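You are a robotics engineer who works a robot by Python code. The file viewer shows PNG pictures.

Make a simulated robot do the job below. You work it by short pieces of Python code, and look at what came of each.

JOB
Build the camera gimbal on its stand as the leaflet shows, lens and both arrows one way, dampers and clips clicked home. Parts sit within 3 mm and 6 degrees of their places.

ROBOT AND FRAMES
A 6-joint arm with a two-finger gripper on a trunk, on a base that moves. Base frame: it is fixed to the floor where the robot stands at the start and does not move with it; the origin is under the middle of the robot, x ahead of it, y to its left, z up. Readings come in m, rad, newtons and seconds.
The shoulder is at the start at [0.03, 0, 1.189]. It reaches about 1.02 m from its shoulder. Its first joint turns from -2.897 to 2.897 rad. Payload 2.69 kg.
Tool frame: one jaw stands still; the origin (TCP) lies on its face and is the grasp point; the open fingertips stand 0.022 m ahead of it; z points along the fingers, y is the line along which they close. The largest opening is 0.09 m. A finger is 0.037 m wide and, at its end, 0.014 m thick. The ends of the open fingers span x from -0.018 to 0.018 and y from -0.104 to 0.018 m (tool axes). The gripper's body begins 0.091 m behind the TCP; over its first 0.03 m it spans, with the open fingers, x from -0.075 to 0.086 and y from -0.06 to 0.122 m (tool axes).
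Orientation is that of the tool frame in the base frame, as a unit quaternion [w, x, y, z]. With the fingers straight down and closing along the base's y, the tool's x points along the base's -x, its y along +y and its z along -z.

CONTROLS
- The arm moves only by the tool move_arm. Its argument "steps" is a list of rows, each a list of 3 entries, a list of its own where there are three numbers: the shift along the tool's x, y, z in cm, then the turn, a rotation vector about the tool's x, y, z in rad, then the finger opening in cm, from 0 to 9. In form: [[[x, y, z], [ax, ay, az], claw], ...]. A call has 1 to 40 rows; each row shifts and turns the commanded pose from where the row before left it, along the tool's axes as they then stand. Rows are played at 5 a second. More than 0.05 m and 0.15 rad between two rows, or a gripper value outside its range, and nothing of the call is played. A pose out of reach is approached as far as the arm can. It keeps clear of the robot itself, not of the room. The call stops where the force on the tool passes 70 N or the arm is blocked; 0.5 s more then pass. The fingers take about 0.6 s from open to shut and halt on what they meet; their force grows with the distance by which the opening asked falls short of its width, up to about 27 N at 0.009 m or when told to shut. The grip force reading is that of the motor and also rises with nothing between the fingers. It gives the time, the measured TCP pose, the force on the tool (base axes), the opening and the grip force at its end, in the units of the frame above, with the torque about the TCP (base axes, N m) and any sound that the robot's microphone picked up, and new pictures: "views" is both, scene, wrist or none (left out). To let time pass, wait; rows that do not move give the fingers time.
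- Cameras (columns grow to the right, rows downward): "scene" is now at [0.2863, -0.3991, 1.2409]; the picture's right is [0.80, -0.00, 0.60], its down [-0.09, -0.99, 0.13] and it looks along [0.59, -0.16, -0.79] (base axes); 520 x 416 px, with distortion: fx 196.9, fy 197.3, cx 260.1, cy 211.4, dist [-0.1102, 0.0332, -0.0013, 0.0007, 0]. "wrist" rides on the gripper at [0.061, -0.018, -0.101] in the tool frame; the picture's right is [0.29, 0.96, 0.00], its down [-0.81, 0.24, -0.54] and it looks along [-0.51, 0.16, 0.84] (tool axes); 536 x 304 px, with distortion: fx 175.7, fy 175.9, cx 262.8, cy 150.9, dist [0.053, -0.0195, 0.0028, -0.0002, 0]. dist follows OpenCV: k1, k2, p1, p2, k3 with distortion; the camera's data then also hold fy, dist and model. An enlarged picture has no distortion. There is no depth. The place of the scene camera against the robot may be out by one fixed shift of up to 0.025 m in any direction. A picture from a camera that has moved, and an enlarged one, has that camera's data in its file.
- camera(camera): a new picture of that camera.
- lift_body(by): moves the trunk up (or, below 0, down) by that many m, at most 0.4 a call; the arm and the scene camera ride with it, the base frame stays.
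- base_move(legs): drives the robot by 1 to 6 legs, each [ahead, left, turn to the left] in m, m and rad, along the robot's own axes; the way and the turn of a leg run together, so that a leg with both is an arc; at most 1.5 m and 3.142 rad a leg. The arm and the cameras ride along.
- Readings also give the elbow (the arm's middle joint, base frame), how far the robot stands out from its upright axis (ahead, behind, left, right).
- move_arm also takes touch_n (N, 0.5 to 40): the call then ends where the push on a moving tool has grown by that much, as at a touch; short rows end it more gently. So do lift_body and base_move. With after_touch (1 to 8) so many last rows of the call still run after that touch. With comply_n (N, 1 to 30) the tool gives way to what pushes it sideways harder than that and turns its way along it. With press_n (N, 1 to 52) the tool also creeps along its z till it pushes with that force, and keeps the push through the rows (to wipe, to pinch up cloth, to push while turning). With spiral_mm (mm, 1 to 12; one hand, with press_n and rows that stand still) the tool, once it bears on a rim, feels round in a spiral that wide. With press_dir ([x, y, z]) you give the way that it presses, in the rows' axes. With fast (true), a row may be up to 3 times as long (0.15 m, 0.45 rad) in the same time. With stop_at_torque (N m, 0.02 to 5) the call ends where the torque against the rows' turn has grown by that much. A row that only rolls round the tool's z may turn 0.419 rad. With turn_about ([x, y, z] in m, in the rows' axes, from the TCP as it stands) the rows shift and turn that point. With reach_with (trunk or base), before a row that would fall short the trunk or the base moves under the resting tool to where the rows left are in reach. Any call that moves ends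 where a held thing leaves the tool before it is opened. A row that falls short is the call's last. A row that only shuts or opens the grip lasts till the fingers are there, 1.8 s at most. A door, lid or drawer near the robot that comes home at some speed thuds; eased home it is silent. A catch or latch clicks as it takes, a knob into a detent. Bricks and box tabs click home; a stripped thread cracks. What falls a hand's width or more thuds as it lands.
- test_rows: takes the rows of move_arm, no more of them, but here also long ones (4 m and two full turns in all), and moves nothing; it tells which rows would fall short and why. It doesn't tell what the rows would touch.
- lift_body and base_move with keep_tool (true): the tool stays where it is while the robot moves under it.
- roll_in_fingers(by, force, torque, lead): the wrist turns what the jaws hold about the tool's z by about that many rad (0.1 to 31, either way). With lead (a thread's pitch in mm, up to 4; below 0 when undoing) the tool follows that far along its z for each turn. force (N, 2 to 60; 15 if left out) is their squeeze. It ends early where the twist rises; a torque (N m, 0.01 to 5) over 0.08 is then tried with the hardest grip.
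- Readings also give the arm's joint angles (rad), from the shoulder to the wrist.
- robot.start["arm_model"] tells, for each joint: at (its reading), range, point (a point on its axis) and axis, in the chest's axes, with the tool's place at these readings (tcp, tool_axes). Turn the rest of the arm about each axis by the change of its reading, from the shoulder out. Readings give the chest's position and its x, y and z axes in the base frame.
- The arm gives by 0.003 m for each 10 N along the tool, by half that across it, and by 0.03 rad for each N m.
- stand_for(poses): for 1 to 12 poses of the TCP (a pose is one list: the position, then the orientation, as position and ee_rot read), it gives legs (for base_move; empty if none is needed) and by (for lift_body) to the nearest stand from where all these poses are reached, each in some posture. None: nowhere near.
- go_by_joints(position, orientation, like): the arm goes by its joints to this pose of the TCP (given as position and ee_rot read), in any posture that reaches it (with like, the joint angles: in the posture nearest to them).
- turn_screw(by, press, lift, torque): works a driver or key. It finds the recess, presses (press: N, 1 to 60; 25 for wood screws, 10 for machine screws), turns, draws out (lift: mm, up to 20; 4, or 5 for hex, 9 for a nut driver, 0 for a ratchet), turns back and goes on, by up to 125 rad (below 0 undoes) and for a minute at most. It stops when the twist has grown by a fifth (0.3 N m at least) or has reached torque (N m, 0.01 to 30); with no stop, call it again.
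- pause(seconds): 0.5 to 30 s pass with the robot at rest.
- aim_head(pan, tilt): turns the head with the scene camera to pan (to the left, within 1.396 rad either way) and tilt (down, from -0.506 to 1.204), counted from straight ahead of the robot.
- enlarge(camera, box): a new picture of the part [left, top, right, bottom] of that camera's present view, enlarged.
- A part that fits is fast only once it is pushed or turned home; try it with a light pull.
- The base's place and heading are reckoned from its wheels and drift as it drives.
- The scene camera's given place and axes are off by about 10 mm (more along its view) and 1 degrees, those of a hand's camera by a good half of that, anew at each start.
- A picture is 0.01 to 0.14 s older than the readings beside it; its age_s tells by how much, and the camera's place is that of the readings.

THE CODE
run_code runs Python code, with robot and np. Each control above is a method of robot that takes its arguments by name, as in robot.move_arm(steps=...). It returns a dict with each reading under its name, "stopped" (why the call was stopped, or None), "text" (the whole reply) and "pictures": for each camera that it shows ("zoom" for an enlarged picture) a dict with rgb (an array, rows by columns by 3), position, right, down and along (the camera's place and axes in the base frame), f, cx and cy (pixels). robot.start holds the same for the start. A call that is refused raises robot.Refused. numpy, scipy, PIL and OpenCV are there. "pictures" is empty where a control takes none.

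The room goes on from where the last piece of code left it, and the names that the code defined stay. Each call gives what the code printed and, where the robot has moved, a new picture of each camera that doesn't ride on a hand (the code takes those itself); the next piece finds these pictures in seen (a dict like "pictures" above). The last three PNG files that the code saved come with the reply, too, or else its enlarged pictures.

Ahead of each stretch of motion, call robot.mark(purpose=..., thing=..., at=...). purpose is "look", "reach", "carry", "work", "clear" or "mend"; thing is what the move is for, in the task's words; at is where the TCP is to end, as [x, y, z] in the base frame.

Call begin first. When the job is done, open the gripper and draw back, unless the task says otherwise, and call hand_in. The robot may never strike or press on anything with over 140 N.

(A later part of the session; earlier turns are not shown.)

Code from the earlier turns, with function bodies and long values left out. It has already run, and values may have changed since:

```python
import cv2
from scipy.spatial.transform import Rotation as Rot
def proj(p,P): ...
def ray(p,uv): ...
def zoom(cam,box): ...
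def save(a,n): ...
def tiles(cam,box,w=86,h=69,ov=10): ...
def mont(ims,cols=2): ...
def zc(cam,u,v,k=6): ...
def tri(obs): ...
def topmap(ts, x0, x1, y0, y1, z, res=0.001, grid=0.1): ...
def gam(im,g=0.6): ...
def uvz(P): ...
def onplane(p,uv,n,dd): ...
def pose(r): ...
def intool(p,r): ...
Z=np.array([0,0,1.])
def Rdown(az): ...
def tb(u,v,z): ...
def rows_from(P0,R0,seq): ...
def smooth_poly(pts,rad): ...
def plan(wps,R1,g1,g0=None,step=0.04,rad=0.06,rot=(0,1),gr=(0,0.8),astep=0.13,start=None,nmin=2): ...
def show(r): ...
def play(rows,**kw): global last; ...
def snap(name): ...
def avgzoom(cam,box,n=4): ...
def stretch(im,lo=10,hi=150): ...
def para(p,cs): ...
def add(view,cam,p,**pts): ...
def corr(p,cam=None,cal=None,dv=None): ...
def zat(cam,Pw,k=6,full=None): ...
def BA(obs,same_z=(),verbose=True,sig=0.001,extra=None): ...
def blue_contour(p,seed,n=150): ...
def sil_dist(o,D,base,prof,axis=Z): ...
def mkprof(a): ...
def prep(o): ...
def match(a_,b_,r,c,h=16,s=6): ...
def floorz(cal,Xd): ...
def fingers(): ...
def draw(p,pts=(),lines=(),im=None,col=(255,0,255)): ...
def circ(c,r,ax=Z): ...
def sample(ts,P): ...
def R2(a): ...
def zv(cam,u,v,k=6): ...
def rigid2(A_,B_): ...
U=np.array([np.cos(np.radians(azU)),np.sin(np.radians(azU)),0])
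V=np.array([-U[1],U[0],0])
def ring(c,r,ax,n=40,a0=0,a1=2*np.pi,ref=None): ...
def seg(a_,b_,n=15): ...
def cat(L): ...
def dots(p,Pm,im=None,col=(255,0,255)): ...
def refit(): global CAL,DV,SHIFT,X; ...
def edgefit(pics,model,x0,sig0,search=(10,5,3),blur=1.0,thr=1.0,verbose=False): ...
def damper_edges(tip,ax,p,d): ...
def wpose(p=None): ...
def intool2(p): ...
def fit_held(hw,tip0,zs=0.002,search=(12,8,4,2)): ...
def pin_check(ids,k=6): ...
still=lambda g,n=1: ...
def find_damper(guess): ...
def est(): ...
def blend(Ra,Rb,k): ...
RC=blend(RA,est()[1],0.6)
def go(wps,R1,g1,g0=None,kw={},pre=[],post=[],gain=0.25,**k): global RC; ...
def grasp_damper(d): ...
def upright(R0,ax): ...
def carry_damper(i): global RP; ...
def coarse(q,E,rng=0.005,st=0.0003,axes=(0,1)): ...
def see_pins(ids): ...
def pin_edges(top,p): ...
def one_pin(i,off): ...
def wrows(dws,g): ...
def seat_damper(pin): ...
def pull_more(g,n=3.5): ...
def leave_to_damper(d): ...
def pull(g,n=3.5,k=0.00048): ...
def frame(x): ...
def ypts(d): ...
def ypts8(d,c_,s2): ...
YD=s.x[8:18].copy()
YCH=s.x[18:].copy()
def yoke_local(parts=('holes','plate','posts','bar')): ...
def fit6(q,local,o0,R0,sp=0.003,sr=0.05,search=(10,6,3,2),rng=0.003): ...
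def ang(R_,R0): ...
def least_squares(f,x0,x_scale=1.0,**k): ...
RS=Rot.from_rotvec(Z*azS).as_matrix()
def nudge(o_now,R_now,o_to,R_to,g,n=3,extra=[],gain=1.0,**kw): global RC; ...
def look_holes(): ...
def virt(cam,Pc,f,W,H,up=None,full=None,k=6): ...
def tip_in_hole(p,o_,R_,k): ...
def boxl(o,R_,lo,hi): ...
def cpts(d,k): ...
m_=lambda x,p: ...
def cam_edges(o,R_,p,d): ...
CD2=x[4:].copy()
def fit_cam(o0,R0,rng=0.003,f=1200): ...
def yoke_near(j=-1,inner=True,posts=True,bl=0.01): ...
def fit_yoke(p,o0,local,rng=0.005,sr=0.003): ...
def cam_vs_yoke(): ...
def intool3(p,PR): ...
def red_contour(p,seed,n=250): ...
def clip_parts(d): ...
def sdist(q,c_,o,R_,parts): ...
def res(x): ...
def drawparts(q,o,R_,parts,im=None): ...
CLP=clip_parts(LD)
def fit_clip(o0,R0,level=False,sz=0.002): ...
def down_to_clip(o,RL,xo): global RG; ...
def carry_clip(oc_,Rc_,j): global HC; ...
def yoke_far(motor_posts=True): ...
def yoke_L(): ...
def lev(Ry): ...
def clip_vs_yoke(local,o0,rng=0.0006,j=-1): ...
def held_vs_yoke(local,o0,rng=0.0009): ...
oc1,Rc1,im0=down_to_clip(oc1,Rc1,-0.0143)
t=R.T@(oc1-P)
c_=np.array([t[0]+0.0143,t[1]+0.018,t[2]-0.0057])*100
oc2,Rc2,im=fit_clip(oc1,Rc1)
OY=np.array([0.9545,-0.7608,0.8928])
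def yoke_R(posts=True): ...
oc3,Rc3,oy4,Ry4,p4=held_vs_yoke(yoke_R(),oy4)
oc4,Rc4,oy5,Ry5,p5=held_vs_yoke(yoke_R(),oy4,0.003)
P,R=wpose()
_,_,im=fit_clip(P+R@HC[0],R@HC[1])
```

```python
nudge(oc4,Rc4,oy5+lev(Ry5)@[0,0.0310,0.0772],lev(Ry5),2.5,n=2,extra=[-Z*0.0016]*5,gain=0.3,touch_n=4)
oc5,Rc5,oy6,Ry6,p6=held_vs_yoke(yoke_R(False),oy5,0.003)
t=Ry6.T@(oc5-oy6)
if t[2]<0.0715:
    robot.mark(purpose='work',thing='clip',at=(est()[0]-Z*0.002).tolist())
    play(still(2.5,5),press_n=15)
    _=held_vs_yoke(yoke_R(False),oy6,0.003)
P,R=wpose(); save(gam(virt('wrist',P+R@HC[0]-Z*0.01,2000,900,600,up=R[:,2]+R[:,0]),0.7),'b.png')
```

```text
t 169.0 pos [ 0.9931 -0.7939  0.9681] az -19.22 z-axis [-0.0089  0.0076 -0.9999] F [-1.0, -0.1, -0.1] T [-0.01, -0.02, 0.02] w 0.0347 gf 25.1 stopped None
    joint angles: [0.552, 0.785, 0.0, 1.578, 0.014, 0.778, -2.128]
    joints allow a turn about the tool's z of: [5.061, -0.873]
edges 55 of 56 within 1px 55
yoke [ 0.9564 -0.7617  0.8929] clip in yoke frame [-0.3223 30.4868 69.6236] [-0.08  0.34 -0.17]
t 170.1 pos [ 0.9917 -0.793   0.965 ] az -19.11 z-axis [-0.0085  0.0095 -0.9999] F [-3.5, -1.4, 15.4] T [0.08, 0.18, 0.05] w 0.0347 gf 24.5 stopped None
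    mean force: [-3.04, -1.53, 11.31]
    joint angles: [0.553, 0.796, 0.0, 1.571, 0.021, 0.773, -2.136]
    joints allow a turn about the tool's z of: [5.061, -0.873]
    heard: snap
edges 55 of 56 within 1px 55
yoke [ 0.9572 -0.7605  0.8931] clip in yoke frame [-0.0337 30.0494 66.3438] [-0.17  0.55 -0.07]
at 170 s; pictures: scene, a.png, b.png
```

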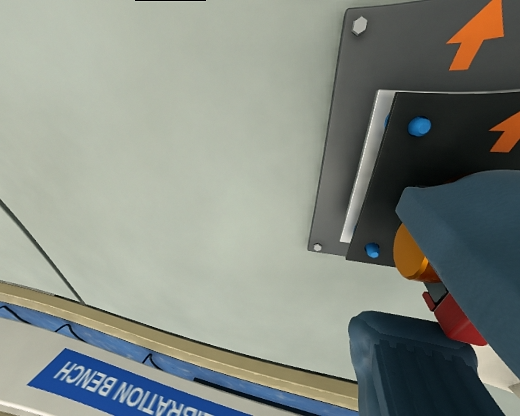

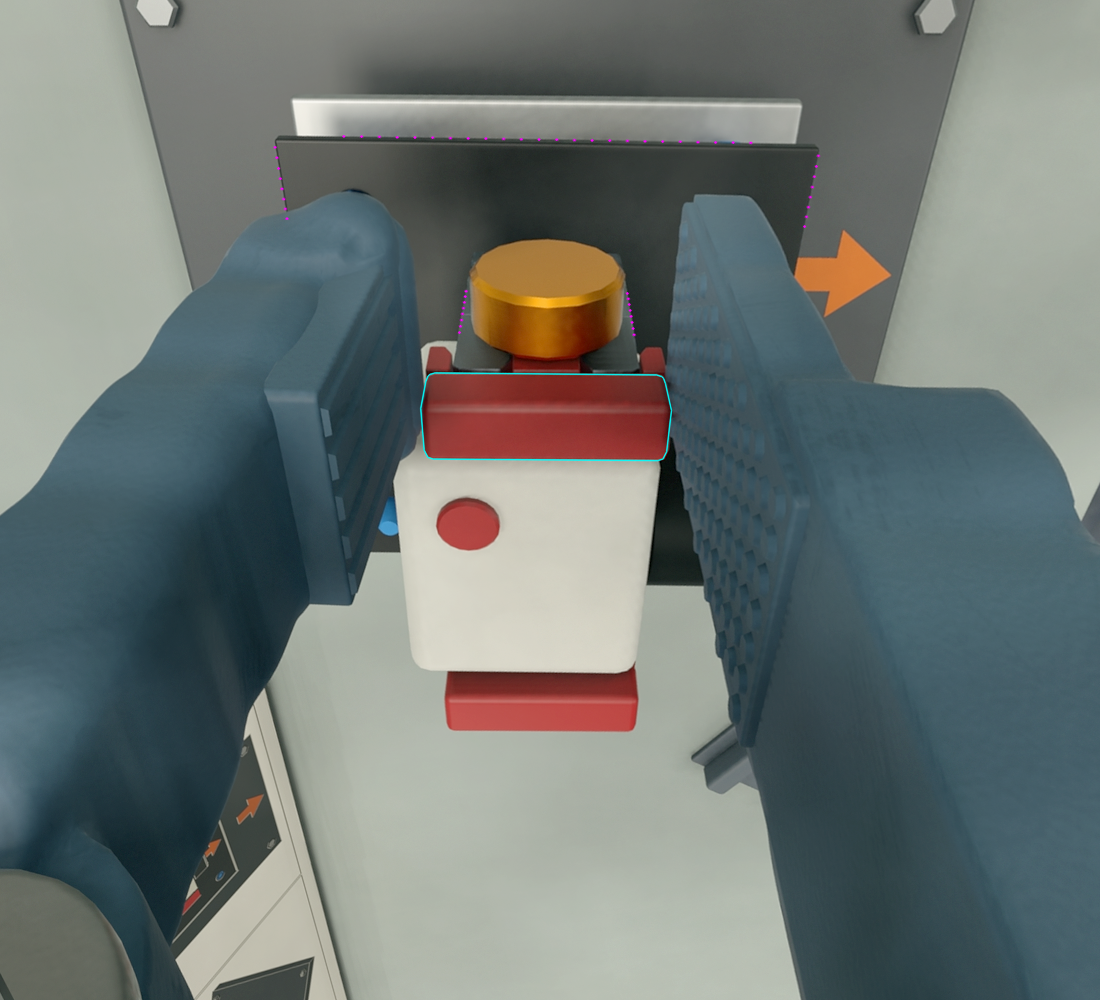

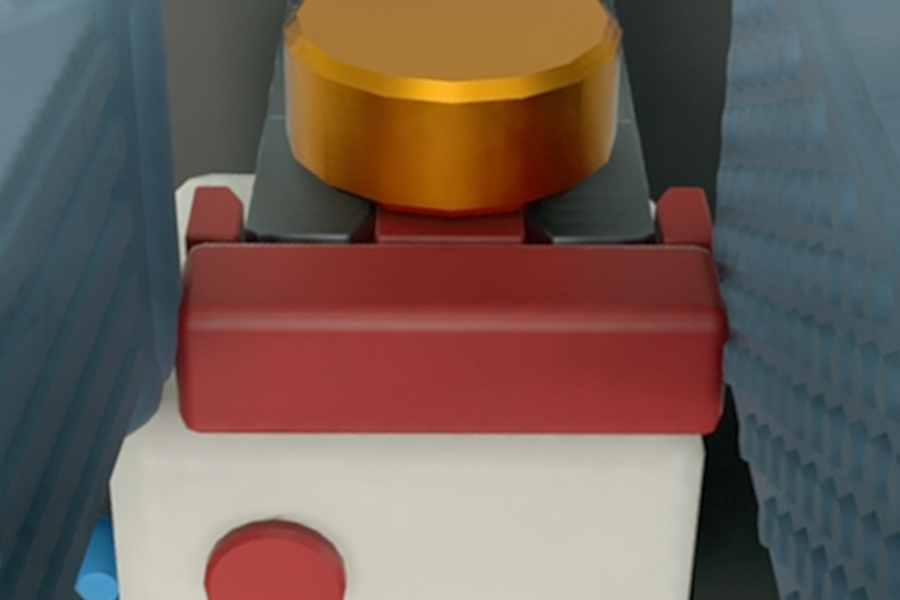

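```python
P,R=est(); end=P+U*0.14-V*0.03+Z*0.065
robot.mark(purpose='clear',thing='clip',at=end.tolist())
pre=[[[0,0.05,-0.45],[0,0,0],2.5],[[0,0.02,0],[0,0,0],4.2],[[0.05,0.2,-0.2],[0,0,0],4.8],[[0.15,0.1,-1],[0,0,0],4.8]]
go([P+U*0.012+Z*0.045-V*0.004,end],RC.copy(),9.0,4.8,pre=pre,step=0.03,rad=0.04,gr=(0.2,0.9),gain=0)
P,R=wpose()
f1=virt('wrist',OY+Z*0.01,2000,1300,1100,up=Z); save(gam(f1,0.7),'a.png')
w=snap('end'); save(cv2.resize(gam(w,0.8),None,fx=2,fy=2,interpolation=cv2.INTER_CUBIC),'c.png')
```

```text
t 173.2 pos [ 1.1152 -0.8675  1.0227] az -19.00 z-axis [-0.0039  0.0007 -1.    ] F [0.2, -0.2, -1.0] T [0.0, 0.02, 0.01] w 0.09 gf 0.1 stopped None
    joint angles: [0.752, 0.841, 0.0, 1.29, 0.003, 1.009, -2.321]
    joints allow a turn about the tool's z of: [5.236, -0.698]
at 173 s; pictures: scene, a.png, c.png
```

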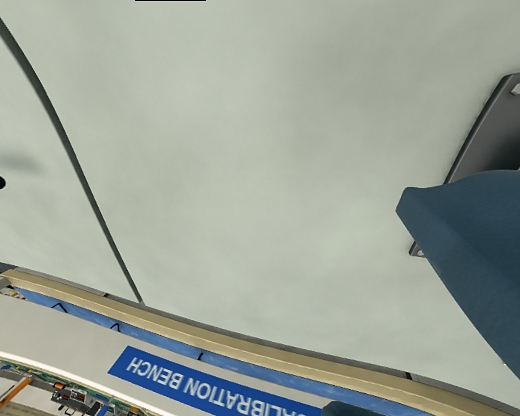

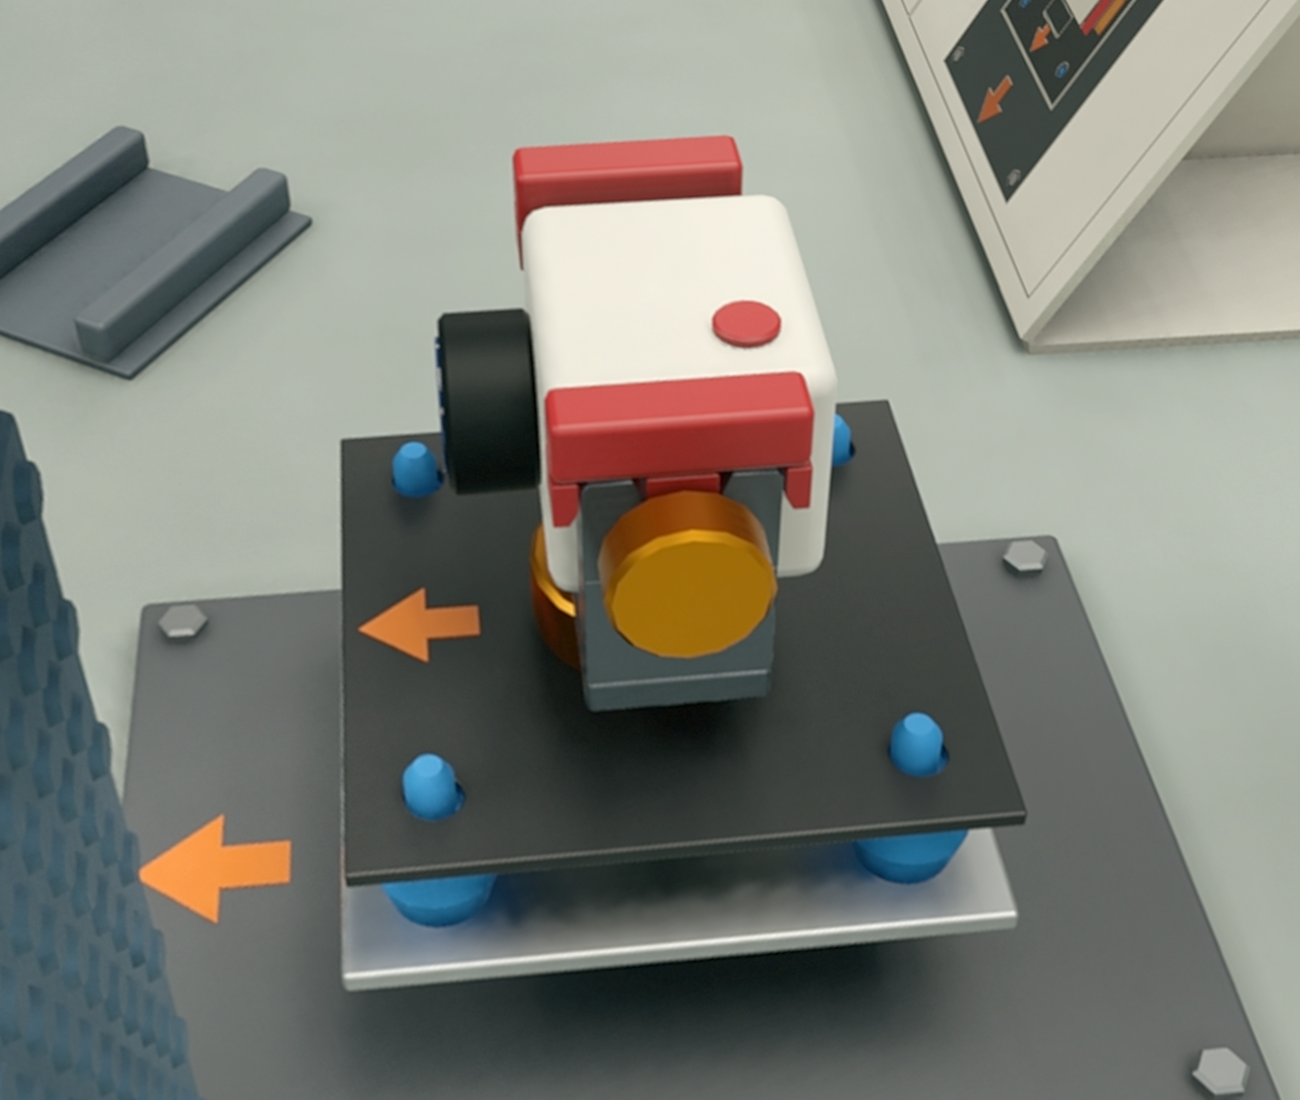

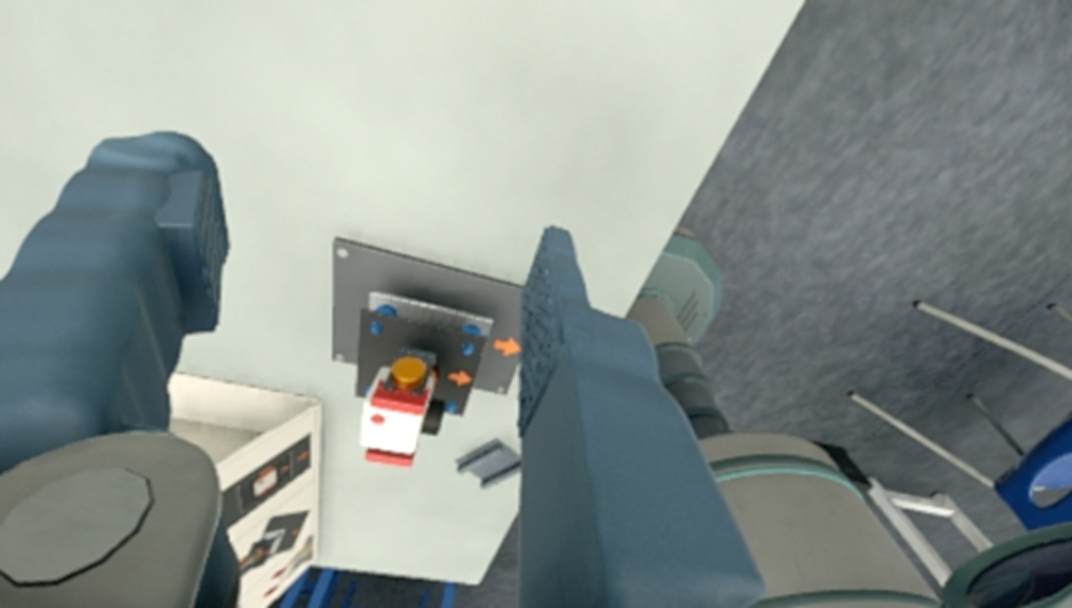

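```python
q=corr(f1); ph=YD[0]
pts=np.array([[ph,-ph,0],[-ph,-ph,0],[-ph,ph,0],[ph,ph,0],[YD[3],YD[1],YD[6]],[-YD[3],YD[1],YD[6]]]); uv=np.array([(341,439),(888,401),(1025,812),(347,876),(587,684),(770,670)])
s=least_squares(lambda x:(proj(q,x[:3]+pts@(Rot.from_rotvec(x[3:]).as_matrix()@RS).T)-uv).ravel(),np.r_[OY,0,0,0],x_scale=0.01)
oy,Ry=s.x[:3],Rot.from_rotvec(s.x[3:]).as_matrix()@RS; print('plate',oy,'turn deg',np.degrees(s.x[3:]),np.abs(s.fun).max())
for u in[(429,762),(918,721),(414,449)]: print('tip',Ry.T@(onplane(q,u,Ry[:,2],oy@Ry[:,2]+0.0063)[0]-oy)*1000)
print('button',Ry.T@(onplane(q,(747,321),Ry[:,2],oy@Ry[:,2]+0.0446+0.0214)[0]-oy)*1000,'nominal',CD2[4:6]*1000)
im=gam(f1,0.7)
for j in(-1,1): im=drawparts(q,oy+Ry@[0,j*0.03135,0.068],Ry,CLP[:3] if j>0 else CLP[:1],im)
E=cam_edges(oy+Ry@[0,0,0.0446],Ry@np.diag([1,-1,1.]),q,CD2*np.r_[np.ones(5),-1,np.ones(8)])[0]
save(dots(q,E,im),'a.png')
```

```text
plate [ 0.9567 -0.7617  0.8917] turn deg [-0.0427  0.1716  0.1667] 1.4889996671150811
tip [38.1412 36.0892  6.3   ]
tip [-37.4435  36.4464   6.3   ]
tip [ 38.021  -39.3142   6.3   ]
button [-12.5262  10.9069  66.    ] nominal [-11.9083  12.9787]
at 173 s; pictures: a.png
```

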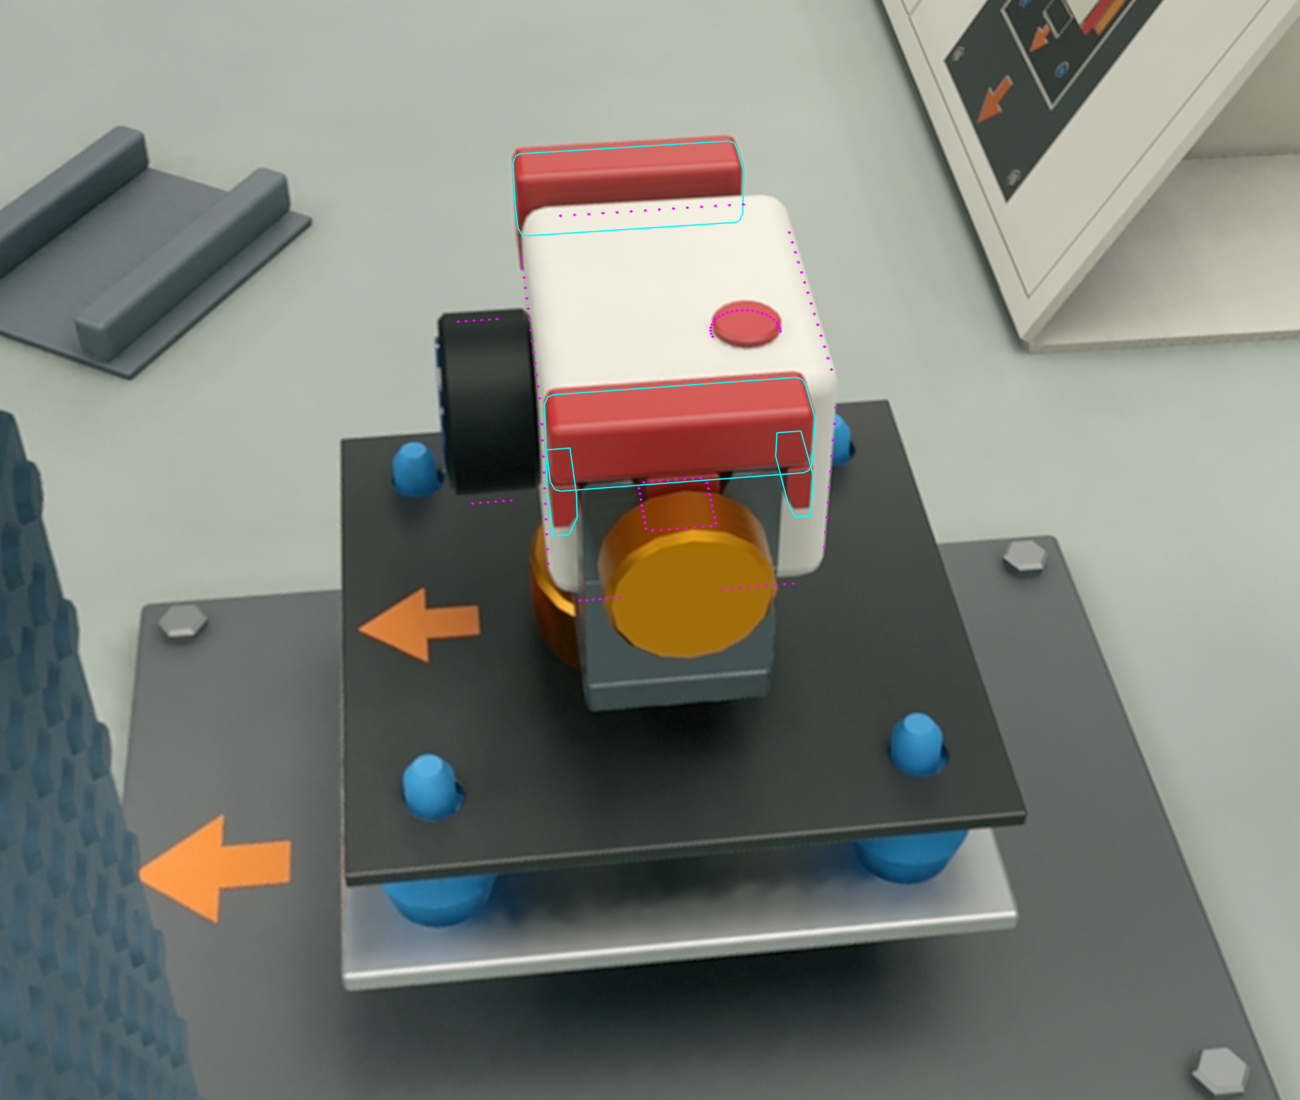

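Request:
hand_in()

```text
Handed in.
```

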